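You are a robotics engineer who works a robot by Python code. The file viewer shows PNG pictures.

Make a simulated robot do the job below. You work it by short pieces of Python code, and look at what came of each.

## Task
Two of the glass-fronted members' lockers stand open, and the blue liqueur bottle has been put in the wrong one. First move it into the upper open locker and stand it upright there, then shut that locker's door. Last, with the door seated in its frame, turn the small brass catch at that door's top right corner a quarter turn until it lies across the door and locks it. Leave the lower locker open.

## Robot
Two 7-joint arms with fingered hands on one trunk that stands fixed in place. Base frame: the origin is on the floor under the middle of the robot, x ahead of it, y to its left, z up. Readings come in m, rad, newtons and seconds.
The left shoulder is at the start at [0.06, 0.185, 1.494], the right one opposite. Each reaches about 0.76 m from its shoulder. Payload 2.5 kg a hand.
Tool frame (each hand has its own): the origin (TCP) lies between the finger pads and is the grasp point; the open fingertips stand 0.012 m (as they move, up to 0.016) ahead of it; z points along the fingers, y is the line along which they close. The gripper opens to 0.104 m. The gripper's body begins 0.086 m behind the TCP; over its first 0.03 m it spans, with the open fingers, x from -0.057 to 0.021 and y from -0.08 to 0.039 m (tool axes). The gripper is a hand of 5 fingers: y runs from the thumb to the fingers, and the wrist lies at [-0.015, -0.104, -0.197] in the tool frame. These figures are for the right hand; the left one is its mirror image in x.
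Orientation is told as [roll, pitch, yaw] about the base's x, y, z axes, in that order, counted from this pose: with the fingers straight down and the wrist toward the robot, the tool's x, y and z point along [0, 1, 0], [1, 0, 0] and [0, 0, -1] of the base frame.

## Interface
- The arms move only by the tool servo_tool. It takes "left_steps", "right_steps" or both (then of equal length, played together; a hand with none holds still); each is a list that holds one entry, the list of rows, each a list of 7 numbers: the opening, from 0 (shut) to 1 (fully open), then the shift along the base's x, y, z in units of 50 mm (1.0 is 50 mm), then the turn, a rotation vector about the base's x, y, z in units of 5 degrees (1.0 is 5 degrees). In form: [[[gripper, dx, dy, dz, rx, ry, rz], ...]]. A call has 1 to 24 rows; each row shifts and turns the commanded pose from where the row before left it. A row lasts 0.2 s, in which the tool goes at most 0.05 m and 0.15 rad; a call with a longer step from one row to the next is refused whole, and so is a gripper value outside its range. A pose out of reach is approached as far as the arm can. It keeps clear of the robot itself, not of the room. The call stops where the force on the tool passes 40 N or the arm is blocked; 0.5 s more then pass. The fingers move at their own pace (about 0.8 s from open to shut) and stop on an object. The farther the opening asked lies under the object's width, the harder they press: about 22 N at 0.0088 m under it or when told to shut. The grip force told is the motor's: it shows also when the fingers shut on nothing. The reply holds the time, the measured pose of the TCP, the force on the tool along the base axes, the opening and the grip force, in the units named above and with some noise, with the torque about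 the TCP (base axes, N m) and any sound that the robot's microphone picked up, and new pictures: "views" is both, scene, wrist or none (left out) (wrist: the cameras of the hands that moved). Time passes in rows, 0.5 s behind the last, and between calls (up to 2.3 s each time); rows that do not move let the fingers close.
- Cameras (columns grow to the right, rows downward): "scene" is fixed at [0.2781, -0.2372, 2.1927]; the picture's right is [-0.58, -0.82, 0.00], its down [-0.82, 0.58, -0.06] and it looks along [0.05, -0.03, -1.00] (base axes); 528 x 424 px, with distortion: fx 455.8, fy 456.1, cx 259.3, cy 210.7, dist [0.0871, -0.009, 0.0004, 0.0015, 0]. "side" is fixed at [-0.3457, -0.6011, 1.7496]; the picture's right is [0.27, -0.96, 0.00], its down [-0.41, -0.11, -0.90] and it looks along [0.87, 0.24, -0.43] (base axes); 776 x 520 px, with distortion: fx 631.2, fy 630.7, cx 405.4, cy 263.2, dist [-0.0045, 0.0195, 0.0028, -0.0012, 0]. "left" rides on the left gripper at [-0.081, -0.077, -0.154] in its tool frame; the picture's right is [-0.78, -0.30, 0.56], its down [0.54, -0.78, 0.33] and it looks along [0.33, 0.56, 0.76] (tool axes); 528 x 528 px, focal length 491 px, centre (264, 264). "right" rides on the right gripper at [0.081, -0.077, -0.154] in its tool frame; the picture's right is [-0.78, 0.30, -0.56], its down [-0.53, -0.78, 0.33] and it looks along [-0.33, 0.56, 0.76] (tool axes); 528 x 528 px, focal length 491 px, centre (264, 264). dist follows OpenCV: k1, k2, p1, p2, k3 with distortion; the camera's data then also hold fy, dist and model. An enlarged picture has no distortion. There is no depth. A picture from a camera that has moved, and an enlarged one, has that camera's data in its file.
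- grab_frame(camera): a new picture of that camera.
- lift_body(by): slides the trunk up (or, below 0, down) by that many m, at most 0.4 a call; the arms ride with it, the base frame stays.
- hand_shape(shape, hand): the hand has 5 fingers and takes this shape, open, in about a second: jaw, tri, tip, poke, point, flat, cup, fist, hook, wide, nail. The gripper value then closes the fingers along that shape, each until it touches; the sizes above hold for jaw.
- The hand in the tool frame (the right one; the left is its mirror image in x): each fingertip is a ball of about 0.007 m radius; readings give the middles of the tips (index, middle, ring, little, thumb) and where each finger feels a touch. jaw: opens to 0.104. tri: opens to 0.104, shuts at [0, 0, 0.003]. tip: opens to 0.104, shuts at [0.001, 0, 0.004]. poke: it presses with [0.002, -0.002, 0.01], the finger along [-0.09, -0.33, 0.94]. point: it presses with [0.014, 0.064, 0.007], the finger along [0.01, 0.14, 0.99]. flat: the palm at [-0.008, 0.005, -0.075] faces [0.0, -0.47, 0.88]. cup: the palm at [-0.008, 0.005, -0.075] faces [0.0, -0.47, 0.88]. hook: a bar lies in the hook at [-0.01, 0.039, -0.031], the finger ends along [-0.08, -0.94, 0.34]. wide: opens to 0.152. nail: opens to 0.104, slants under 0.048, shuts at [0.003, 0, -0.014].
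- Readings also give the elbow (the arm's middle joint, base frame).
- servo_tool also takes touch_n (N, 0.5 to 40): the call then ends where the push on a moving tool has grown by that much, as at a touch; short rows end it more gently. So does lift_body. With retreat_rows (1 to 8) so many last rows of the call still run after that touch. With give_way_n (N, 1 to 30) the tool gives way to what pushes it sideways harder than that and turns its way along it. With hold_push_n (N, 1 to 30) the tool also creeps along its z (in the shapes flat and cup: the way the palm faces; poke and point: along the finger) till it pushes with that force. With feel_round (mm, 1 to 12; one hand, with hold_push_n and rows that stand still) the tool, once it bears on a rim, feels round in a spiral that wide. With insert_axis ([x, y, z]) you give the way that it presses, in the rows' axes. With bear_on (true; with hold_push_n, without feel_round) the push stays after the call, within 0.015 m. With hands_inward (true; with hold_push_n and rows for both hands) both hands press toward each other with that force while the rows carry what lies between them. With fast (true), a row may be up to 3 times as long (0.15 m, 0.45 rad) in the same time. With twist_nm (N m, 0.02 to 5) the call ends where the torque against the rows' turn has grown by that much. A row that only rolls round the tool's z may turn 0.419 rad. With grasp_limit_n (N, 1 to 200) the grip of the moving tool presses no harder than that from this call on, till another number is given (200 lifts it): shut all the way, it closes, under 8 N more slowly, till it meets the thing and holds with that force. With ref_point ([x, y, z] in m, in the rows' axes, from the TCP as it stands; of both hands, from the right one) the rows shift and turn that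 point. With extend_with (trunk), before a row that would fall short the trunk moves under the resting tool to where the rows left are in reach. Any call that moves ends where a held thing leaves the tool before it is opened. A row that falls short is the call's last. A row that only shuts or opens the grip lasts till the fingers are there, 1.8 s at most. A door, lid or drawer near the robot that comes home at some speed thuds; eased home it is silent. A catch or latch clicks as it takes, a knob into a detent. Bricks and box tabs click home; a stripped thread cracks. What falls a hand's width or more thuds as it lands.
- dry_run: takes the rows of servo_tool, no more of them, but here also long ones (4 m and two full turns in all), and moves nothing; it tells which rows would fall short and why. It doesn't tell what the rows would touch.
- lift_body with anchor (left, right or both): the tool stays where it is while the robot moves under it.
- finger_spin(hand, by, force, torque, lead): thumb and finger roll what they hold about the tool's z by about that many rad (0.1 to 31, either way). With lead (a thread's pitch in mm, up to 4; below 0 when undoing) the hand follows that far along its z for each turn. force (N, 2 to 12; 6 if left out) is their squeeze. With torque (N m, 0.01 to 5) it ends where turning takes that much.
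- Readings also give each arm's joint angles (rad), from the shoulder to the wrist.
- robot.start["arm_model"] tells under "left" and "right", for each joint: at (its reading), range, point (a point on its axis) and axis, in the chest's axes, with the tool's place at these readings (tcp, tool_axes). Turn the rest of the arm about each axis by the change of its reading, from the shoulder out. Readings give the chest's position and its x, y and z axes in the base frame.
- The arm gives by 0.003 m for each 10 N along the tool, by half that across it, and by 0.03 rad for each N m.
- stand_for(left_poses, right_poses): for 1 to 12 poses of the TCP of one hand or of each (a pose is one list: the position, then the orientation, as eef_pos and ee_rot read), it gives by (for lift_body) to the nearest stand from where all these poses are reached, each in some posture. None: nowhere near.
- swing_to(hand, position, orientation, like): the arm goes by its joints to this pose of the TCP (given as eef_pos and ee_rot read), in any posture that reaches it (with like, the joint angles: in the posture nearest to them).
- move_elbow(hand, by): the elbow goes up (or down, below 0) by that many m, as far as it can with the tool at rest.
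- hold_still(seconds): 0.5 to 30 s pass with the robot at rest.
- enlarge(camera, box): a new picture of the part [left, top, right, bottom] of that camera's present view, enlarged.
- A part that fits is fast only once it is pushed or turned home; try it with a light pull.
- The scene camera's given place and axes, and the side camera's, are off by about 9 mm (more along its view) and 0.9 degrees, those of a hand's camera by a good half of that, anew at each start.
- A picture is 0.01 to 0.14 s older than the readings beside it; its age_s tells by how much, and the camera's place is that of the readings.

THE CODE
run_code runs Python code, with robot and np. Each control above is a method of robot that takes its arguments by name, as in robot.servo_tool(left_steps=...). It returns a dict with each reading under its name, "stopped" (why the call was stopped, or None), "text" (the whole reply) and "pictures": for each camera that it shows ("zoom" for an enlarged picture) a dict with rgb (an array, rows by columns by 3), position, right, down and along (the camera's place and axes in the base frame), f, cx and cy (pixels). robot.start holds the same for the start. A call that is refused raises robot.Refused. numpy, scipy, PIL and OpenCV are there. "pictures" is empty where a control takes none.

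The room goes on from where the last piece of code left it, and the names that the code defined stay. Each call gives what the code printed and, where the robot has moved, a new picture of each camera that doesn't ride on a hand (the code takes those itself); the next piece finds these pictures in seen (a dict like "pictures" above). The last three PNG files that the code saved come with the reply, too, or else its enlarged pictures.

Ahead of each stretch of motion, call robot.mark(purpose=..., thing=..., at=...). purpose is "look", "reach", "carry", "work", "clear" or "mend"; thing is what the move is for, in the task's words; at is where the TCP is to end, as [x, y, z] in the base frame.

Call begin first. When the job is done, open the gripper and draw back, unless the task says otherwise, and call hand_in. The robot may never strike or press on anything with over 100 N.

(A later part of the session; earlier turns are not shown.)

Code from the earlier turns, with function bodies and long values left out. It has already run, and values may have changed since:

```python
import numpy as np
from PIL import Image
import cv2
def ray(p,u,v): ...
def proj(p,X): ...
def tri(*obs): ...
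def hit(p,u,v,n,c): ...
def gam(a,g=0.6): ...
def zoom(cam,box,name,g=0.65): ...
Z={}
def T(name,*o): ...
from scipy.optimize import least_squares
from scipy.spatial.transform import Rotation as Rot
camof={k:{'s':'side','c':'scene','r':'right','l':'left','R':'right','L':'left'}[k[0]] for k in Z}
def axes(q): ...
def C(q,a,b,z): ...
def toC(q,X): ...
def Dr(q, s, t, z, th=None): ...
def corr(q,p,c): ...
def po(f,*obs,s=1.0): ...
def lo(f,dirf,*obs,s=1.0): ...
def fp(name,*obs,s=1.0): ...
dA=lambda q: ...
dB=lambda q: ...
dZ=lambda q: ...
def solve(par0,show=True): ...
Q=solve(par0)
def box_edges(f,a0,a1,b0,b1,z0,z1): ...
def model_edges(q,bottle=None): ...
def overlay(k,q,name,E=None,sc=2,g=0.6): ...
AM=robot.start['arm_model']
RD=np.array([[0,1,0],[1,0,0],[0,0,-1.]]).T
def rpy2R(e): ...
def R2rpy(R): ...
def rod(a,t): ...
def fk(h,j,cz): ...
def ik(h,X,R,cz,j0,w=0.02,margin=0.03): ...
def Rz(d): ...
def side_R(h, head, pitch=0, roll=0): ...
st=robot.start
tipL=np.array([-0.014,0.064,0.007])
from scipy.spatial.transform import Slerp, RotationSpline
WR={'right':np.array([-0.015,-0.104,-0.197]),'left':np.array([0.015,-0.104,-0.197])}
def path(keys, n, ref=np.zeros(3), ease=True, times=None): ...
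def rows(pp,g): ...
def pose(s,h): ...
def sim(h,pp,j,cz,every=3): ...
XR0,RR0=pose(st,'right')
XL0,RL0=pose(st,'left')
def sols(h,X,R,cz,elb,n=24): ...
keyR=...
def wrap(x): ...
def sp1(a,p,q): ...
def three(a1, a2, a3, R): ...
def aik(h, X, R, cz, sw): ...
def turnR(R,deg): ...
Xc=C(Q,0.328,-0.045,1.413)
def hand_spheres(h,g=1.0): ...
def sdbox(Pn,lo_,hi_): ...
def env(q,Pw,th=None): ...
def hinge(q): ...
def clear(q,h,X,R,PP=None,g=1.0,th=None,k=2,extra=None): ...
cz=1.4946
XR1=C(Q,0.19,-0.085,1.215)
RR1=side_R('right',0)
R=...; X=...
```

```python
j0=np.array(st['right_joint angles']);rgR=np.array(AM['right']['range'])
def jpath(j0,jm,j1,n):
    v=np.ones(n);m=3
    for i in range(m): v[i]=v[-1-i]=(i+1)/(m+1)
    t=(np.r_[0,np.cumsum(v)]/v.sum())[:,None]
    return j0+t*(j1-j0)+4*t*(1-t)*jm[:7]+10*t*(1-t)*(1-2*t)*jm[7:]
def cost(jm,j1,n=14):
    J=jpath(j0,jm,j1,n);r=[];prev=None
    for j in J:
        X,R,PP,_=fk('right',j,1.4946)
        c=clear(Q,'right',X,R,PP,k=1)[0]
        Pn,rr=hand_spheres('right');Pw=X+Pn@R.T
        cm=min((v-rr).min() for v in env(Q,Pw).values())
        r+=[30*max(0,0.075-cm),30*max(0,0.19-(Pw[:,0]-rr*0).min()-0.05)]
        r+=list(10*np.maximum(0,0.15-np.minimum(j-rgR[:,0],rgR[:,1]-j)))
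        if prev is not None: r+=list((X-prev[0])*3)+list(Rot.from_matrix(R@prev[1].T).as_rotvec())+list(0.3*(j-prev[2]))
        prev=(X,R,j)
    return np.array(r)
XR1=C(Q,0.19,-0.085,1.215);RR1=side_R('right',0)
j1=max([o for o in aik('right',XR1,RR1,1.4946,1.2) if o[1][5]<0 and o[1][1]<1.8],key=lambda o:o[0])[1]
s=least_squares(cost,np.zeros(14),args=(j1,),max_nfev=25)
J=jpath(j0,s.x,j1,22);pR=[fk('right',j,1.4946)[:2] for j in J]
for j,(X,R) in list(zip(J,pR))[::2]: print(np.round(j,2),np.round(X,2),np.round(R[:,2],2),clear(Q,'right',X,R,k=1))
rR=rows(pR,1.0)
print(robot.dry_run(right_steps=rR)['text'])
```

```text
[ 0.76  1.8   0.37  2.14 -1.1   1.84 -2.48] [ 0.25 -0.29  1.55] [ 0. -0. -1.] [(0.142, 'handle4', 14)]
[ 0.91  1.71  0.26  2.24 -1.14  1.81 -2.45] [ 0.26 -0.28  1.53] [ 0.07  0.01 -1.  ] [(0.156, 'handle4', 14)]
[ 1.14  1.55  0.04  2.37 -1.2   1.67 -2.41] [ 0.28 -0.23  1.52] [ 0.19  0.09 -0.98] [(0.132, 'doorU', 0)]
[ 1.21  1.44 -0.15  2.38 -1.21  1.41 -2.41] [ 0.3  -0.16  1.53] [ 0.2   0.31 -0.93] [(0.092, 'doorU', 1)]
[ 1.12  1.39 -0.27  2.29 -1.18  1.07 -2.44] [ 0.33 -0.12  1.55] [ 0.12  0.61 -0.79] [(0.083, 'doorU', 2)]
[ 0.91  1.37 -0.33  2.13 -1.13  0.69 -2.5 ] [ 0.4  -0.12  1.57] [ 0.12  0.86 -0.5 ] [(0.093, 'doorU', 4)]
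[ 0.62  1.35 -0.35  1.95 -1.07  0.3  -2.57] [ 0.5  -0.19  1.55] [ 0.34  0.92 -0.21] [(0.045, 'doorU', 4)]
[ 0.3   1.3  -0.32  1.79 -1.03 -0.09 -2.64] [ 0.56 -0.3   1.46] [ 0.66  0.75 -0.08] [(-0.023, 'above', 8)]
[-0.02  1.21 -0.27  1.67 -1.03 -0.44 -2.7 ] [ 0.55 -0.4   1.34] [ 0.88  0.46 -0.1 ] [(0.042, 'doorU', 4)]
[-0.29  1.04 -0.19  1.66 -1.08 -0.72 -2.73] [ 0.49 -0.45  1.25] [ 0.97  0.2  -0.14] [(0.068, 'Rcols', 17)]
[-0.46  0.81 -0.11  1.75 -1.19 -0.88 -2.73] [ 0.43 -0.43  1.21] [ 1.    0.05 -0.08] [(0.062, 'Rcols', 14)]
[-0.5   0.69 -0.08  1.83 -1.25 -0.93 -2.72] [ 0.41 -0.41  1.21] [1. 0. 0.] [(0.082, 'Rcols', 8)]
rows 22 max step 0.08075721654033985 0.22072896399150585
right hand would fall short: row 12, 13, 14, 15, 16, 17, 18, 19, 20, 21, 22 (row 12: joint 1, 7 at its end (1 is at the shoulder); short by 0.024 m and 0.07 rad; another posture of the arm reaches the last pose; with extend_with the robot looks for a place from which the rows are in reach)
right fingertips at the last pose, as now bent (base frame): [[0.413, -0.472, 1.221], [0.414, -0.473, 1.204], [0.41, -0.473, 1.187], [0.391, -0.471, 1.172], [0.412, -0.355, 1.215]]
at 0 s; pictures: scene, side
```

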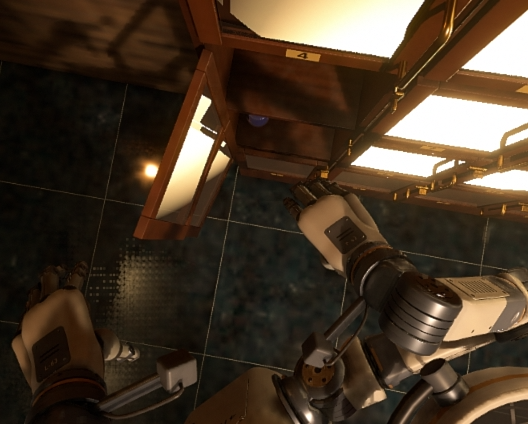

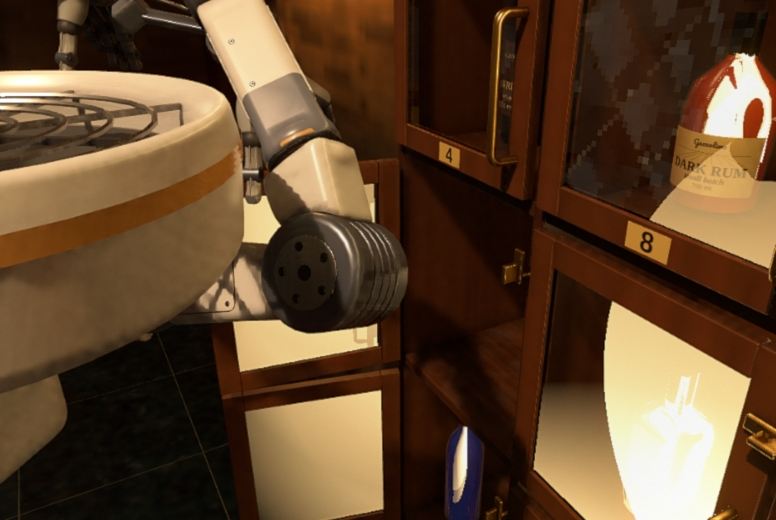

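```python
import itertools,time
def pathclear(h,j0,j1,cz,n=13,q=None):
    q=q or Q;Pn,rr=hand_spheres(h);W=[];Xs=[]
    for t in np.linspace(0,1,n):
        X,R,PP,_=fk(h,j0+t*(j1-j0),cz);W.append(X+Pn@R.T);Xs.append(X)
    D=env(q,np.vstack(W));r=np.tile(rr,n);o=min((float((v-r).min()),k) for k,v in D.items())
    Xs=np.array(Xs);d=Xs[-1]-Xs[0];t=np.clip((Xs-Xs[0])@d/(d@d),0,1);dev=np.linalg.norm(Xs-Xs[0]-t[:,None]*d,axis=1).max()
    return o,dev,np.linalg.norm(np.diff(Xs,axis=0),axis=1).sum()
t0=time.time();res=[]
for a,b,z,hd,pit,sw in itertools.product((0.2,0.26,0.32),(-0.09,-0.15),(1.12,1.17,1.22),(-15,0,15),(0,15),(0.6,0.9,1.2)):
    c=[o for o in aik('right',C(Q,a,b,z),side_R('right',hd,pit),1.4946,sw) if o[1][5]<0 and o[1][1]<1.8 and o[1][6]<0 and o[0]>0.08]
    if not c: continue
    j1=c[0][1];o,dev,L=pathclear('right',j0,j1,1.4946)
    res.append((round(o[0],3),o[1],round(dev,2),round(L,2),(a,b,z,hd,pit,sw),np.round(j1,2)))
res.sort(key=lambda r:-r[0]);print(time.time()-t0,len(res))
for r in res[:15]: print(r)
print()
for r in [r for r in res if r[4][4]==0 and r[4][0]<0.3][:12]: print(r)
```

```text
1.4991052150726318 181
(0.021, 'above', np.float64(0.22), np.float64(0.69), (0.32, -0.15, 1.22, -15, 0, 0.6), array([-0.63, -0.19,  0.65,  2.01, -1.97, -0.29, -2.48]))
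(0.014, 'doorU', np.float64(0.22), np.float64(0.66), (0.26, -0.15, 1.17, 15, 15, 1.2), array([-0.82,  0.25,  0.52,  1.89, -2.68, -0.11, -1.63]))
(0.008, 'above', np.float64(0.25), np.float64(0.76), (0.32, -0.15, 1.12, 0, 15, 1.2), array([-0.75,  0.14,  0.51,  1.7 , -2.21, -0.28, -2.13]))
(0.007, 'doorU', np.float64(0.22), np.float64(0.71), (0.32, -0.09, 1.17, 0, 15, 1.2), array([-0.76,  0.37,  0.52,  1.79, -1.3 , -0.27, -2.87]))
(0.006, 'doorU', np.float64(0.21), np.float64(0.66), (0.26, -0.09, 1.17, 15, 15, 1.2), array([-0.7 ,  0.46,  0.47,  1.73, -2.09, -0.11, -2.09]))
(0.006, 'above', np.float64(0.24), np.float64(0.71), (0.26, -0.09, 1.22, -15, 0, 0.9), array([-0.57,  0.4 ,  0.17,  1.89, -1.3 , -0.9 , -2.88]))
(0.006, 'doorU', np.float64(0.23), np.float64(0.68), (0.32, -0.15, 1.22, 0, 0, 1.2), array([-0.85,  0.12,  0.58,  1.92, -2.24, -0.35, -1.92]))
(0.005, 'above', np.float64(0.24), np.float64(0.78), (0.32, -0.15, 1.12, -15, 15, 0.6), array([-0.57, -0.16,  0.62,  1.79, -1.8 , -0.26, -2.78]))
(0.005, 'doorU', np.float64(0.23), np.float64(0.7), (0.32, -0.15, 1.22, -15, 0, 0.9), array([-0.76,  0.02,  0.47,  2.01, -1.67, -0.54, -2.64]))
(0.002, 'above', np.float64(0.23), np.float64(0.72), (0.32, -0.09, 1.22, -15, 0, 0.9), array([-0.64,  0.23,  0.45,  1.88, -1.43, -0.59, -2.77]))
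(0.002, 'above', np.float64(0.23), np.float64(0.69), (0.32, -0.09, 1.22, 0, 0, 1.2), array([-0.76,  0.36,  0.53,  1.78, -1.87, -0.39, -2.17]))
(0.001, 'doorU', np.float64(0.21), np.float64(0.63), (0.2, -0.09, 1.22, 0, 0, 0.6), array([-0.48,  0.2 ,  0.33,  1.87, -1.5 , -0.41, -2.87]))
(0.001, 'doorU', np.float64(0.22), np.float64(0.65), (0.26, -0.09, 1.22, 0, 0, 0.9), array([-0.62,  0.27,  0.44,  1.85, -1.65, -0.37, -2.56]))
(-0.0, 'doorU', np.float64(0.23), np.float64(0.74), (0.26, -0.09, 1.12, 0, 15, 0.9), array([-0.54,  0.27,  0.37,  1.63, -1.55, -0.32, -2.8 ]))
(0.0, 'above', np.float64(0.24), np.float64(0.77), (0.32, -0.09, 1.12, 0, 15, 1.2), array([-0.66,  0.36,  0.43,  1.56, -1.83, -0.32, -2.37]))

(0.006, 'above', np.float64(0.24), np.float64(0.71), (0.26, -0.09, 1.22, -15, 0, 0.9), array([-0.57,  0.4 ,  0.17,  1.89, -1.3 , -0.9 , -2.88]))
(0.001, 'doorU', np.float64(0.21), np.float64(0.63), (0.2, -0.09, 1.22, 0, 0, 0.6), array([-0.48,  0.2 ,  0.33,  1.87, -1.5 , -0.41, -2.87]))
(0.001, 'doorU', np.float64(0.22), np.float64(0.65), (0.26, -0.09, 1.22, 0, 0, 0.9), array([-0.62,  0.27,  0.44,  1.85, -1.65, -0.37, -2.56]))
(-0.001, 'above', np.float64(0.23), np.float64(0.65), (0.26, -0.15, 1.22, 15, 0, 1.2), array([-0.82,  0.24,  0.53,  1.88, -2.72, -0.33, -1.44]))
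(-0.002, 'above', np.float64(0.2), np.float64(0.6), (0.2, -0.09, 1.22, 15, 0, 0.9), array([-0.55,  0.35,  0.41,  1.79, -2.21, -0.21, -1.99]))
(-0.003, 'doorU', np.float64(0.24), np.float64(0.7), (0.26, -0.15, 1.17, 0, 0, 0.9), array([-0.67,  0.07,  0.41,  1.77, -2.27, -0.45, -2.07]))
(-0.004, 'above', np.float64(0.22), np.float64(0.65), (0.26, -0.09, 1.22, 0, 0, 0.6), array([-0.5 ,  0.06,  0.61,  1.85, -2.13, -0.13, -2.25]))
(-0.005, 'above', np.float64(0.23), np.float64(1.16), (0.2, -0.15, 1.22, 15, 0, 0.6), array([-0.58, -0.04,  0.58,  1.95,  2.52, -0.22, -0.68]))
(-0.006, 'doorU', np.float64(0.25), np.float64(0.73), (0.26, -0.09, 1.22, -15, 0, 1.2), array([-0.59,  0.64,  0.  ,  1.89, -1.18, -1.14, -2.78]))
(-0.008, 'doorU', np.float64(0.22), np.float64(0.67), (0.2, -0.09, 1.17, 15, 0, 1.2), array([-0.53,  0.53,  0.14,  1.56, -2.03, -0.52, -2.02]))
(-0.008, 'doorU', np.float64(0.21), np.float64(0.59), (0.2, -0.15, 1.22, 15, 0, 0.9), array([-0.7 ,  0.18,  0.41,  1.95, -2.43, -0.23, -1.87]))
(-0.009, 'doorU', np.float64(0.24), np.float64(0.69), (0.26, -0.15, 1.22, -15, 0, 0.9), array([-0.73,  0.32,  0.11,  2.03, -1.43, -0.98, -2.83]))
at 0 s; pictures: none, as the robot has not moved
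```

```python
XR1=C(Q,0.19,-0.085,1.215);RR1=side_R('right',0)
j1=max([o for o in aik('right',XR1,RR1,1.4946,1.3) if o[1][5]<0 and o[1][1]<1.8],key=lambda o:o[0])[1]
print(j1,XR1+RR1@WR['right'])
SL=Slerp([0,1],Rot.from_matrix([RR0,RR1]))
for fr in (0.3,0.45,0.6):
  for Wm in ([0.21,-0.33,1.27],[0.22,-0.34,1.34]):
    Rm=SL(fr).as_matrix();Xm=np.array(Wm)-Rm@WR['right']
    for sw in (0.3,0.7,1.1):
        c=[o for o in aik('right',Xm,Rm,1.4946,sw) if o[1][5]>0 and -0.4<o[1][1]<1.9]
        if not c: continue
        jm=max(c,key=lambda o:o[0])[1];o,dev,L=pathclear('right',jm,j1,1.4946)
        print(fr,Wm,sw,np.round(Xm,2),np.round(jm,2),round(o[0],3),o[1],round(dev,2),round(L,2))
```

```text
[-0.4886  0.7654 -0.1463  1.8314 -1.2125 -1.0019 -2.686 ] [ 0.2141 -0.3101  1.2   ]
0.3 [0.21, -0.33, 1.27] 0.3 [ 0.38 -0.3   1.13] [-0.34  0.02  0.58  2.07 -2.41  0.9   3.02] 0.045 doorU 0.08 0.28
0.3 [0.21, -0.33, 1.27] 0.7 [ 0.38 -0.3   1.13] [-0.5   0.32  0.39  2.07 -2.48  0.67 -2.88] 0.047 doorU 0.11 0.29
0.3 [0.21, -0.33, 1.27] 1.1 [ 0.38 -0.3   1.13] [-0.62  0.64  0.23  2.07 -2.76  0.49 -2.33] 0.045 doorU 0.11 0.31
0.3 [0.22, -0.34, 1.34] 0.3 [ 0.39 -0.31  1.2 ] [-0.25  0.12  0.63  2.23 -2.46  1.14 -3.07] 0.025 doorU 0.13 0.32
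0.3 [0.22, -0.34, 1.34] 0.7 [ 0.39 -0.31  1.2 ] [-0.45  0.42  0.49  2.23 -2.46  0.9  -2.74] 0.029 doorU 0.11 0.31
0.3 [0.22, -0.34, 1.34] 1.1 [ 0.39 -0.31  1.2 ] [-0.63  0.74  0.4   2.23 -2.59  0.69 -2.32] 0.037 doorU 0.1 0.3
0.45 [0.21, -0.33, 1.27] 0.3 [ 0.41 -0.32  1.17] [-0.34  0.02  0.58  2.07 -2.36  0.72 -3.04] 0.064 doorU 0.11 0.25
0.45 [0.21, -0.33, 1.27] 0.7 [ 0.41 -0.32  1.17] [-0.5   0.32  0.39  2.07 -2.56  0.49 -2.57] 0.058 doorU 0.1 0.25
0.45 [0.21, -0.33, 1.27] 1.1 [ 0.41 -0.32  1.17] [-0.62  0.64  0.23  2.07 -3.11  0.37 -1.75] 0.046 doorU 0.1 0.31
0.45 [0.22, -0.34, 1.34] 0.3 [ 0.42 -0.33  1.24] [-0.25  0.12  0.63  2.23 -2.46  0.95 -2.81] 0.038 doorU 0.1 0.29
0.45 [0.22, -0.34, 1.34] 0.7 [ 0.42 -0.33  1.24] [-0.45  0.42  0.49  2.23 -2.56  0.73 -2.42] 0.038 doorU 0.09 0.28
0.45 [0.22, -0.34, 1.34] 1.1 [ 0.42 -0.33  1.24] [-0.63  0.74  0.4   2.23 -2.83  0.57 -1.87] 0.04 doorU 0.09 0.29
0.6 [0.21, -0.33, 1.27] 0.3 [ 0.42 -0.34  1.21] [-0.34  0.02  0.58  2.07 -2.37  0.53 -2.78] 0.071 doorU 0.09 0.22
0.6 [0.21, -0.33, 1.27] 0.7 [ 0.42 -0.34  1.21] [-0.5   0.32  0.39  2.07 -2.83  0.34 -2.06] 0.067 doorU 0.09 0.25
0.6 [0.21, -0.33, 1.27] 1.1 [ 0.42 -0.34  1.21] [-0.62  0.64  0.23  2.07  2.67  0.37 -1.02] 0.042 doorU 0.11 0.34
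0.6 [0.22, -0.34, 1.34] 0.3 [ 0.43 -0.35  1.28] [-0.25  0.12  0.63  2.23 -2.53  0.78 -2.51] 0.054 doorU 0.09 0.28
0.6 [0.22, -0.34, 1.34] 0.7 [ 0.43 -0.35  1.28] [-0.45  0.42  0.49  2.23 -2.76  0.6  -2.  ] 0.047 doorU 0.09 0.28
0.6 [0.22, -0.34, 1.34] 1.1 [ 0.43 -0.35  1.28] [-0.63  0.74  0.4   2.23  3.11  0.53 -1.32] 0.033 doorU 0.11 0.34
at 0 s; pictures: none, as the robot has not moved
```

```python
Rm=SL(0.6).as_matrix();Wm=np.array([0.20,-0.345,1.26]);Xm=Wm-Rm@WR['right']
Ra=SL(0.22).as_matrix();Xa=np.array([0.225,-0.35,1.53])-Ra@WR['right']
pR=path([(XR0,RR0),(Xa,Ra),(Xm,Rm)],17,ref=WR['right'])
rR=rows(pR,1.0);JR=sim('right',pR,st['right_joint angles'],1.4946,3)
print([clear(Q,'right',X,R,k=1)[0][:2] for X,R in pR[::2]])
def Lpalm(head,pit=39): return Rz(head)@Rot.from_euler('y',-(90-pit),degrees=True).as_matrix()@RD
RL1=Lpalm(-45);XL1=C(Q,-0.21,-0.28,1.46)-RL1@tipL
print(RL1@(tipL-WR['left']),XL1)
Rb=Slerp([0,1],Rot.from_matrix([RL0,RL1]))(0.5).as_matrix();Xb=np.array([0.31,0.13,1.68])-Rb@WR['left']
pL=path([(XL0,RL0),(Xb,Rb),(XL1,RL1)],17,ref=WR['left'])
rL=rows(pL,1.0);JL=sim('left',pL,st['left_joint angles'],1.4946,3)
print([clear(Q,'left',X,R,k=1)[0][:2] for X,R in pL[::2]])
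print([clear(Q,'left',XL1-[0,0,d],RL1,k=1)[0][:2] for d in (0.1,0.2,0.3,0.4,0.5)])
print(robot.dry_run(right_steps=rR,left_steps=rL)['text'])
```

```text
rows 17 max step 0.03805631007910717 0.1094143294045972
0 [ 0.77  1.79  0.37  2.14 -1.1   1.85 -2.47] 0.0 0.0 elb [ 0.03 -0.45  1.56] wr [ 0.14 -0.31  1.74] tcpC [ 0.219 -0.287  1.546]
3 [ 0.66  1.43  0.47  2.24 -1.4   1.98 -2.38] 0.0 0.0 elb [ 0.09 -0.45  1.48] wr [ 0.17 -0.32  1.69] tcpC [ 0.196 -0.25   1.504]
6 [ 0.25  0.99  0.66  2.34 -1.91  1.89 -2.51] 0.0 0.0 elb [ 0.11 -0.42  1.37] wr [ 0.22 -0.34  1.59] tcpC [ 0.161 -0.19   1.422]
9 [-0.03  0.61  0.69  2.39 -2.27  1.58 -2.62] 0.0 0.0 elb [ 0.07 -0.35  1.28] wr [ 0.22 -0.35  1.49] tcpC [ 0.138 -0.162  1.346]
12 [-0.19  0.23  0.67  2.3  -2.44  1.14 -2.74] 0.0 0.0 elb [ 0.03 -0.26  1.24] wr [ 0.22 -0.35  1.39] tcpC [ 0.129 -0.139  1.278]
15 [-0.29  0.01  0.68  2.09 -2.31  0.7  -2.9 ] 0.0 0.0 elb [-0.   -0.2   1.23] wr [ 0.21 -0.35  1.29] tcpC [ 0.139 -0.125  1.216]
17 [-0.33 -0.01  0.67  2.02 -2.2   0.57 -2.97] 0.0 0.0 elb [-0.01 -0.19  1.23] wr [ 0.2  -0.34  1.26] tcpC [ 0.146 -0.124  1.199]
[(0.143, 'handle4'), (0.131, 'handle4'), (0.108, 'handle4'), (0.082, 'above'), (0.092, 'above'), (0.096, 'doorU'), (0.098, 'doorU'), (0.112, 'doorU'), (0.121, 'shelf1')]
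[ 0.1664 -0.2074  0.0022] [0.5345 0.0485 1.4147]
rows 17 max step 0.027494711266482976 0.08372934693707816
0 [ 2.54  0.21 -1.35  1.45  1.87 -1.89  1.32] 0.0 0.0 elb [0.21 0.22 1.72] wr [ 0.22 -0.01  1.84] tcpC [-0.023 -0.422  1.638]
3 [ 2.46  0.36 -1.36  1.62  1.76 -1.75  1.27] 0.0 0.0 elb [0.22 0.26 1.7 ] wr [0.24 0.03 1.81] tcpC [-0.062 -0.411  1.621]
6 [ 2.27  0.62 -1.39  1.88  1.51 -1.45  1.15] 0.0 0.0 elb [0.23 0.33 1.65] wr [0.28 0.09 1.74] tcpC [-0.126 -0.387  1.583]
9 [ 2.05  0.84 -1.44  2.04  1.24 -1.08  1.05] 0.0 0.0 elb [0.23 0.37 1.59] wr [0.32 0.14 1.67] tcpC [-0.173 -0.363  1.541]
12 [ 1.79  0.99 -1.49  2.08  0.92 -0.65  0.98] 0.0 0.0 elb [0.22 0.4  1.53] wr [0.35 0.18 1.58] tcpC [-0.204 -0.342  1.49 ]
15 [ 1.4   1.03 -1.4   1.99  0.53 -0.24  0.99] 0.0 0.0 elb [0.21 0.41 1.47] wr [0.38 0.21 1.48] tcpC [-0.221 -0.329  1.432]
17 [ 1.26  1.02 -1.32  1.94  0.43 -0.13  0.98] 0.0 0.0 elb [0.21 0.4  1.45] wr [0.39 0.21 1.46] tcpC [-0.224 -0.326  1.415]
[(0.158, 'doorU'), (0.153, 'doorU'), (0.146, 'doorU'), (0.134, 'doorU'), (0.121, 'doorU'), (0.123, 'doorU'), (0.115, 'doorUh'), (0.111, 'doorUh'), (0.115, 'doorUh')]
[(0.098, 'doorUh'), (0.098, 'doorUh'), (0.098, 'doorUh'), (0.099, 'doorLh'), (0.074, 'doorLh')]
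every row is in reach
left fingertips at the last pose, as now bent (base frame): [[0.558, 0.017, 1.458], [0.571, 0.028, 1.458], [0.581, 0.042, 1.461], [0.58, 0.064, 1.471], [0.509, 0.074, 1.367]]
right fingertips at the last pose, as now bent (base frame): [[0.451, -0.397, 1.221], [0.447, -0.406, 1.207], [0.438, -0.417, 1.196], [0.417, -0.429, 1.194], [0.385, -0.309, 1.179]]
at 0 s; pictures: scene, side
```

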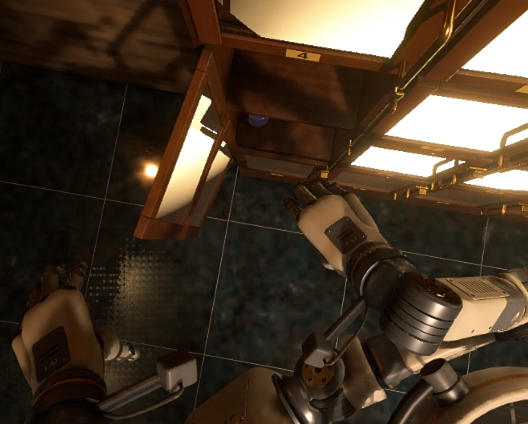

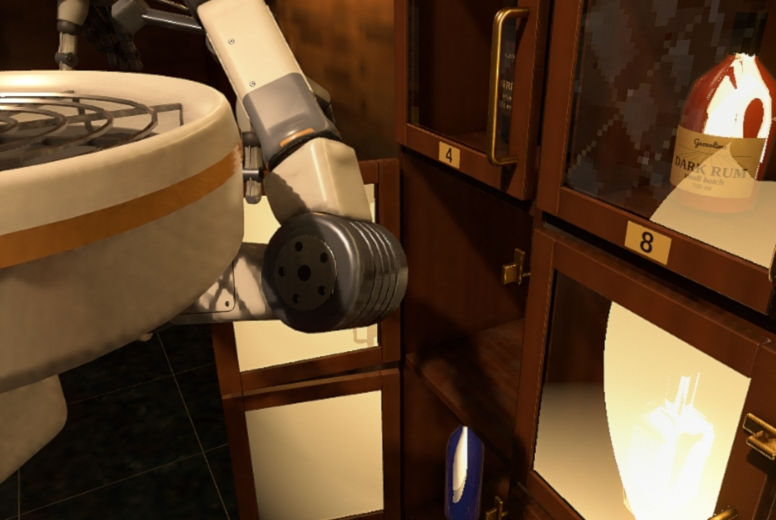

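```python
def doorpt(q,s,t,z,th):
    ha,hb=hinge(q);return C(q,ha+s*np.cos(th)-t*np.sin(th),hb-s*np.sin(th)-t*np.cos(th),z)
tipc=np.array([-0.014,0.063,0.0])
def pushpath(q,ths,ss,hs,pit,z=1.457):
    o=[]
    for th,s,h in zip(ths,ss,hs):
        R=Lpalm(h,pit);o.append((doorpt(q,s,0.007,z,np.radians(th))-R@tipc,R))
    return o
ths=np.array([100.7,90,80,70,60,50,40,30,20,10,5,0])
for pit in (50,60):
  for send in (0.09,0.11):
    ss=np.interp(ths,[0,20,50,100.7],[send,0.16,0.25,0.28]);hs=np.interp(ths,[0,50,100.7],[-60,-68,-72])
    RL1=Lpalm(-48,pit);XL1=C(Q,-0.20,-0.28,1.46)-RL1@tipL
    Rb=Slerp([0,1],Rot.from_matrix([RL0,RL1]))(0.5).as_matrix();Xb=np.array([0.31,0.12,1.70])-Rb@WR['left']
    pL=path([(XL0,RL0),(Xb,Rb),(XL1,RL1)],8,ref=WR['left'])
    pp=pushpath(Q,ths,ss,hs,pit)
    print(pit,send);rr=rows(pL+pp,1.0)
    if send==0.09: sim('left',pL+pp,st['left_joint angles'],1.4946,2)
    print(robot.dry_run(left_steps=rr)['text'].split('\n')[0])
```

```text
50 0.09
rows 20 max step 0.12561046948892726 0.4188790204786391
0 [ 2.54  0.21 -1.35  1.45  1.87 -1.89  1.32] 0.0 0.0 elb [0.21 0.22 1.72] wr [ 0.22 -0.01  1.84] tcpC [-0.023 -0.422  1.638]
2 [ 2.42  0.41 -1.36  1.67  1.72 -1.69  1.22] 0.0 0.0 elb [0.23 0.27 1.69] wr [0.25 0.04 1.8 ] tcpC [-0.073 -0.405  1.613]
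4 [ 2.12  0.75 -1.4   1.96  1.42 -1.23  0.98] 0.0 0.0 elb [0.24 0.35 1.61] wr [0.31 0.12 1.7 ] tcpC [-0.15  -0.371  1.552]
6 [ 1.77  0.98 -1.49  2.01  1.2  -0.61  0.65] 0.0 0.0 elb [0.22 0.4  1.53] wr [0.37 0.19 1.58] tcpC [-0.2   -0.343  1.473]
8 [ 1.64  1.01 -1.61  1.92  1.35 -0.24  0.27] 0.0 0.0 elb [0.22 0.4  1.51] wr [0.4  0.21 1.51] tcpC [-0.217 -0.333  1.424]
10 [ 1.28  0.78 -1.21  2.13  1.35 -0.47  0.12] 0.0 0.0 elb [0.26 0.36 1.44] wr [0.35 0.12 1.5 ] tcpC [-0.039 -0.332  1.417]
12 [ 1.14  0.42 -1.13  2.21  0.75 -0.78  0.59] 0.0 0.0 elb [0.29 0.28 1.4 ] wr [0.29 0.04 1.5 ] tcpC [ 0.052 -0.308  1.417]
14 [ 1.13  0.06 -1.2   2.02  0.49 -0.93  0.71] 0.0 0.0 elb [0.31 0.18 1.39] wr [ 0.27 -0.05  1.5 ] tcpC [ 0.126 -0.256  1.417]
16 [ 1.21 -0.18 -1.22  1.56  0.5  -0.77  0.64] 0.0 0.0 elb [0.31 0.12 1.41] wr [ 0.32 -0.13  1.5 ] tcpC [ 0.133 -0.163  1.417]
18 [ 1.33 -0.3  -1.22  1.12  0.69 -0.55  0.47] 0.0 0.0 elb [0.31 0.09 1.44] wr [ 0.39 -0.15  1.5 ] tcpC [ 0.097 -0.092  1.417]
20 [ 1.38 -0.32 -1.23  0.95  0.85 -0.46  0.34] 0.0 0.0 elb [0.31 0.08 1.45] wr [ 0.42 -0.15  1.5 ] tcpC [ 0.066 -0.071  1.417]
every row is in reach
50 0.11
rows 20 max step 0.12561046948892726 0.4188790204786391
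every row is in reach
60 0.09
rows 20 max step 0.12309349479988758 0.418879020478639
0 [ 2.54  0.21 -1.35  1.45  1.87 -1.89  1.32] 0.0 0.0 elb [0.21 0.22 1.72] wr [ 0.22 -0.01  1.84] tcpC [-0.023 -0.422  1.638]
2 [ 2.41  0.42 -1.36  1.69  1.74 -1.7   1.23] 0.0 0.0 elb [0.23 0.28 1.69] wr [0.25 0.04 1.79] tcpC [-0.071 -0.412  1.604]
4 [ 2.12  0.75 -1.4   1.96  1.49 -1.29  0.95] 0.0 0.0 elb [0.24 0.35 1.61] wr [0.31 0.12 1.7 ] tcpC [-0.147 -0.385  1.538]
6 [ 1.81  0.93 -1.45  1.95  1.39 -0.79  0.51] 0.0 0.0 elb [0.23 0.39 1.54] wr [0.37 0.18 1.6 ] tcpC [-0.199 -0.354  1.47 ]
8 [ 1.65  0.95 -1.46  1.86  1.54 -0.56  0.14] 0.0 0.0 elb [0.23 0.39 1.51] wr [0.41 0.2  1.55] tcpC [-0.217 -0.338  1.434]
10 [ 1.55  0.76 -1.36  2.08  1.51 -0.59  0.16] 0.0 0.0 elb [0.27 0.36 1.5 ] wr [0.35 0.11 1.54] tcpC [-0.042 -0.338  1.426]
12 [ 1.51  0.44 -1.31  2.15  0.99 -0.79  0.71] 0.0 0.0 elb [0.31 0.28 1.48] wr [0.3  0.03 1.54] tcpC [ 0.05  -0.314  1.426]
14 [ 1.52  0.08 -1.34  1.95  0.79 -0.92  0.88] 0.0 0.0 elb [0.33 0.19 1.48] wr [ 0.28 -0.06  1.54] tcpC [ 0.123 -0.262  1.426]
16 [ 1.55 -0.17 -1.37  1.47  0.84 -0.78  0.75] 0.0 0.0 elb [0.32 0.12 1.49] wr [ 0.33 -0.14  1.54] tcpC [ 0.131 -0.169  1.426]
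18 [ 1.57 -0.33 -1.35  1.    1.06 -0.63  0.42] 0.0 0.0 elb [0.31 0.08 1.5 ] wr [ 0.39 -0.16  1.54] tcpC [ 0.095 -0.098  1.426]
20 [ 1.59 -0.37 -1.34  0.81  1.22 -0.58  0.22] 0.0 0.0 elb [0.31 0.07 1.5 ] wr [ 0.42 -0.16  1.54] tcpC [ 0.064 -0.078  1.426]
every row is in reach
60 0.11
rows 20 max step 0.12309349479988758 0.418879020478639
every row is in reach
at 0 s; pictures: scene, side
```

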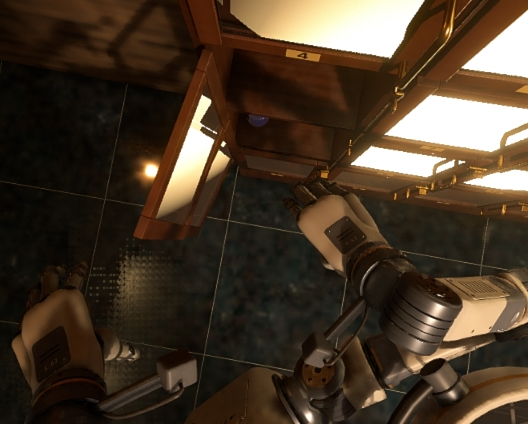

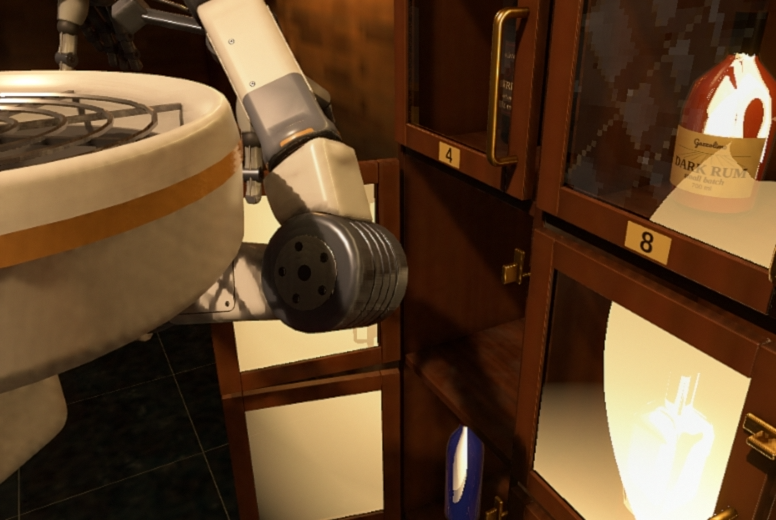

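```python
RL1=Lpalm(-48,52);XL1=C(Q,-0.19,-0.28,1.46)-RL1@tipL
Rb=Slerp([0,1],Rot.from_matrix([RL0,RL1]))(0.5).as_matrix();Xb=np.array([0.31,0.11,1.70])-Rb@WR['left']
pL=path([(XL0,RL0),(Xb,Rb),(XL1,RL1)],17,ref=WR['left']);rL=rows(pL,1.0)
print(min(clear(Q,'left',X,R,k=1)[0] for X,R in pL),[clear(Q,'left',XL1-[0,0,d],RL1,k=1)[0][:2] for d in (0.2,0.4,0.5)])
d=robot.dry_run(right_steps=rR,left_steps=rL)['text'];print(d.split('\n')[0])
assert d.startswith('every row')
robot.mark(purpose='reach',thing='blue liqueur bottle',at=[float(x) for x in Xm])
S=robot.servo_tool(right_steps=rR,left_steps=rL,views='wrist');print(S['text'])
def keep(S,c,name,show=True,sc=2,g=0.65):
    p=S['pictures'][c];Z[name]=p;camof[name]=c
    if show: Image.fromarray(gam(p['rgb'],g)).resize((p['rgb'].shape[1]*sc,p['rgb'].shape[0]*sc),Image.LANCZOS).save(name+'.png')
keep(robot.grab_frame(camera='right'),'right','R1');keep(robot.grab_frame(camera='left'),'left','L1')
```

```text
rows 17 max step 0.023977761355827142 0.0756388223707056
(0.106, 'doorUh', 4) [(0.08, 'doorUh'), (0.084, 'doorUh'), (0.055, 'doorLh')]
every row is in reach
clock: 3.9
left_eef_pos: [0.5166, 0.0416, 1.4261]
left_ee_rot: [0.005, -0.662, -0.837]
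left_force: [0.8, -0.2, 0.6]
left_ft_torque: [0.0, -0.04, -0.03]
left_finger_gap: 0.1038
left_gripper_force: 0.0
left_shape: jaw
left_fingertips: [[-0.0064, 0.0582, 0.0032], [0.0111, 0.0588, 0.0037], [0.0282, 0.0605, 0.0001], [0.0431, 0.0567, -0.0194], [0.0008, -0.0585, 0.0017]]
left_joint angles: [1.66, 1.002, -1.597, 1.944, 1.272, -0.309, 0.37]
left_elbow: [0.2229, 0.4013, 1.5099]
right_eef_pos: [0.4142, -0.3563, 1.1991]
right_ee_rot: [0.965, -0.321, -0.963]
right_force: [0.5, -0.2, 0.2]
right_ft_torque: [0.01, 0.01, 0.0]
right_finger_gap: 0.1035
right_gripper_force: 0.1
right_shape: jaw
right_fingertips: [[0.0061, 0.0579, 0.0028], [-0.0109, 0.0594, 0.0041], [-0.0278, 0.0591, -0.0002], [-0.0433, 0.0577, -0.0189], [-0.0003, -0.0601, 0.0021]]
right_joint angles: [-0.466, 0.206, 0.506, 2.018, -2.403, 0.37, -2.566]
right_elbow: [-0.0441, -0.2495, 1.2557]
left joints allow a turn about the tool's z of: [0.0, 0.0]
right joints allow a turn about the tool's z of: [0.524, -1.92]
trunk travel left (down, up): [-0.889, 0.051]
chest position: [0.0008, 0.0001, 1.4951]
chest axes: [[1.0, 0.0, 0.0], [0.0, 1.0, 0.0002], [0.0, -0.0002, 1.0]]
at 4 s; pictures: scene, side, R1.png, L1.png
```

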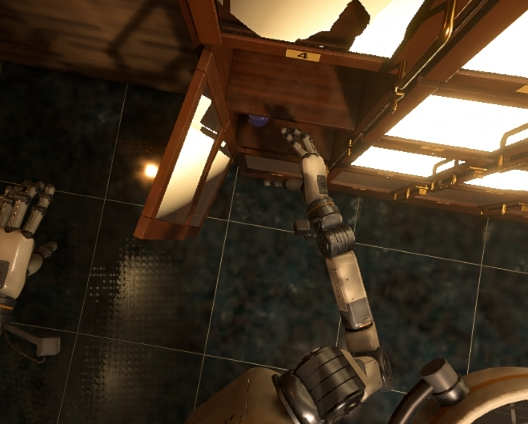

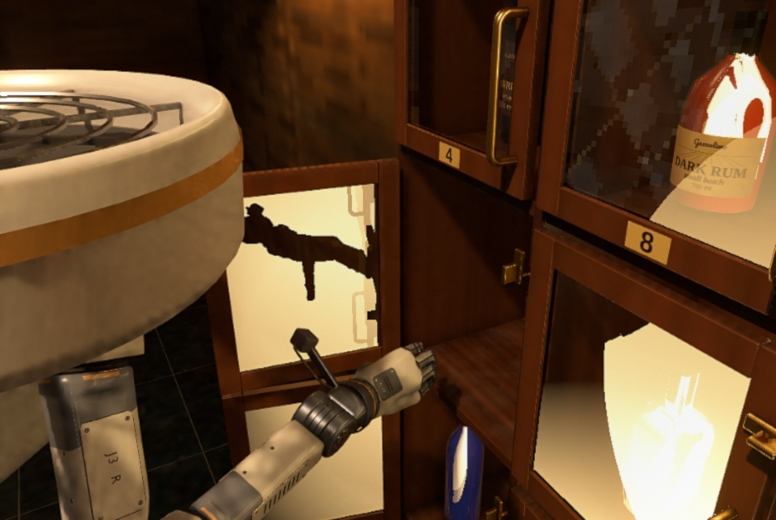

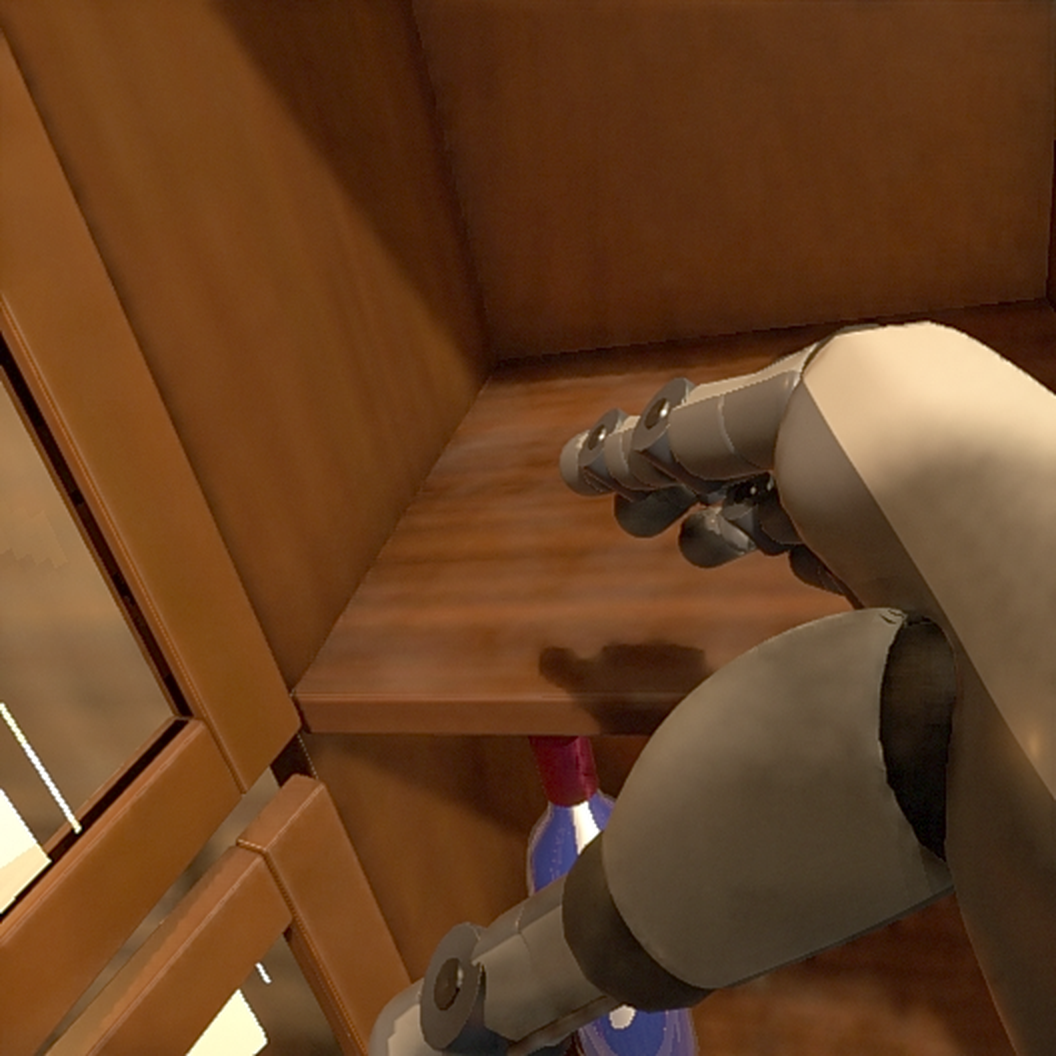

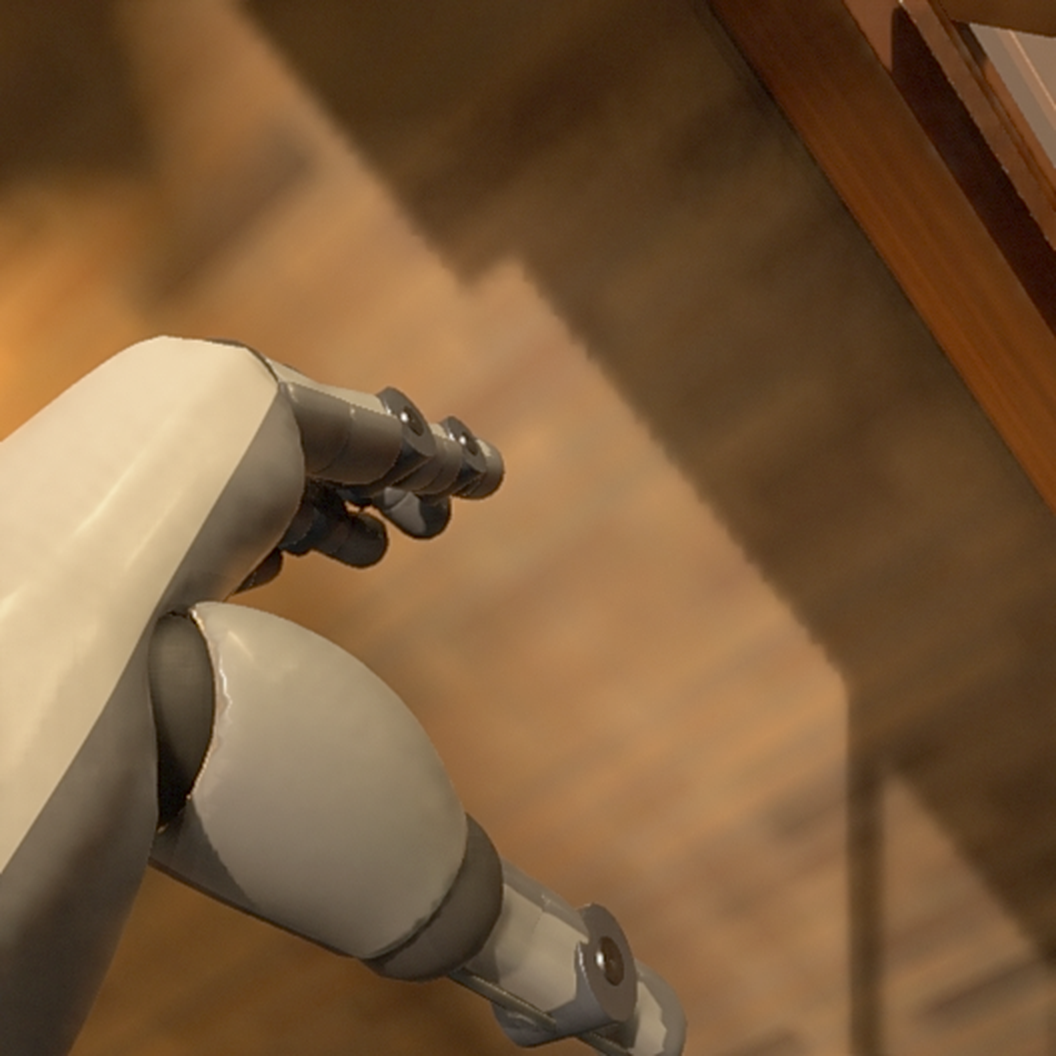

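```python
def zz(cam,box,name,g=0.65):
    r=robot.enlarge(camera=cam,box=box);p=r['pictures']['zoom'];Z[name]=p;camof[name]=cam
    Image.fromarray(gam(p['rgb'],g)).save(name+'.png');return p
def tips(S,h):
    X,R=pose(S,h);return X+np.array(S[h+'_fingertips'])@R.T
S1=S
zz('scene',[250,115,350,195],'c6');zz('scene',[0,170,125,270],'c7');zz('side',[350,320,480,407],'s8')
for k,h in (('c6','right'),('c7','left'),('s8','right')):
    p=corr(Q,Z[k],camof[k]);uv=proj(p,tips(S1,h));print(k,np.round(uv,1))
    im=cv2.resize(gam(p['rgb'],0.6),None,fx=2,fy=2,interpolation=cv2.INTER_CUBIC)
    for u in uv: cv2.circle(im,(int(u[0]*2),int(u[1]*2)),3,(0,255,0),-1)
    Image.fromarray(im).save(k+'.png')
print(proj(corr(Q,Z['R1'],'right'),tips(S1,'right'))*2,proj(Z['R1'],tips(S1,'right'))*2,proj(Z['L1'],tips(S1,'left'))*2)
```

```text
c6 [[175.6  94.3]
 [198.6  95.4]
 [229.5 104.7]
 [283.3 126.4]
 [ 94.2 365.2]]
c7 [[221.   96.4]
 [176.5  84.8]
 [126.9  76.4]
 [ 60.2 103.3]
 [226.4 332.6]]
s8 [[391.2 142.1]
 [424.3 199.1]
 [453.9 259.4]
 [485.8 320. ]
 [-12.1 368.6]]
[[ 586.6895  461.212 ]
 [ 641.3085  500.5573]
 [ 707.0539  535.5267]
 [ 815.1203  551.3693]
 [ 412.524  1042.857 ]] [[ 583.6802  477.4209]
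 [ 638.163   515.755 ]
 [ 703.757   549.8959]
 [ 811.3174  565.2006]
 [ 417.0387 1063.4638]] [[ 488.2552  467.3155]
 [ 430.5836  508.7963]
 [ 364.5342  537.7012]
 [ 258.9039  558.4116]
 [ 650.6574 1039.7356]]
at 4 s; pictures: c6.png, c7.png, s8.png
```

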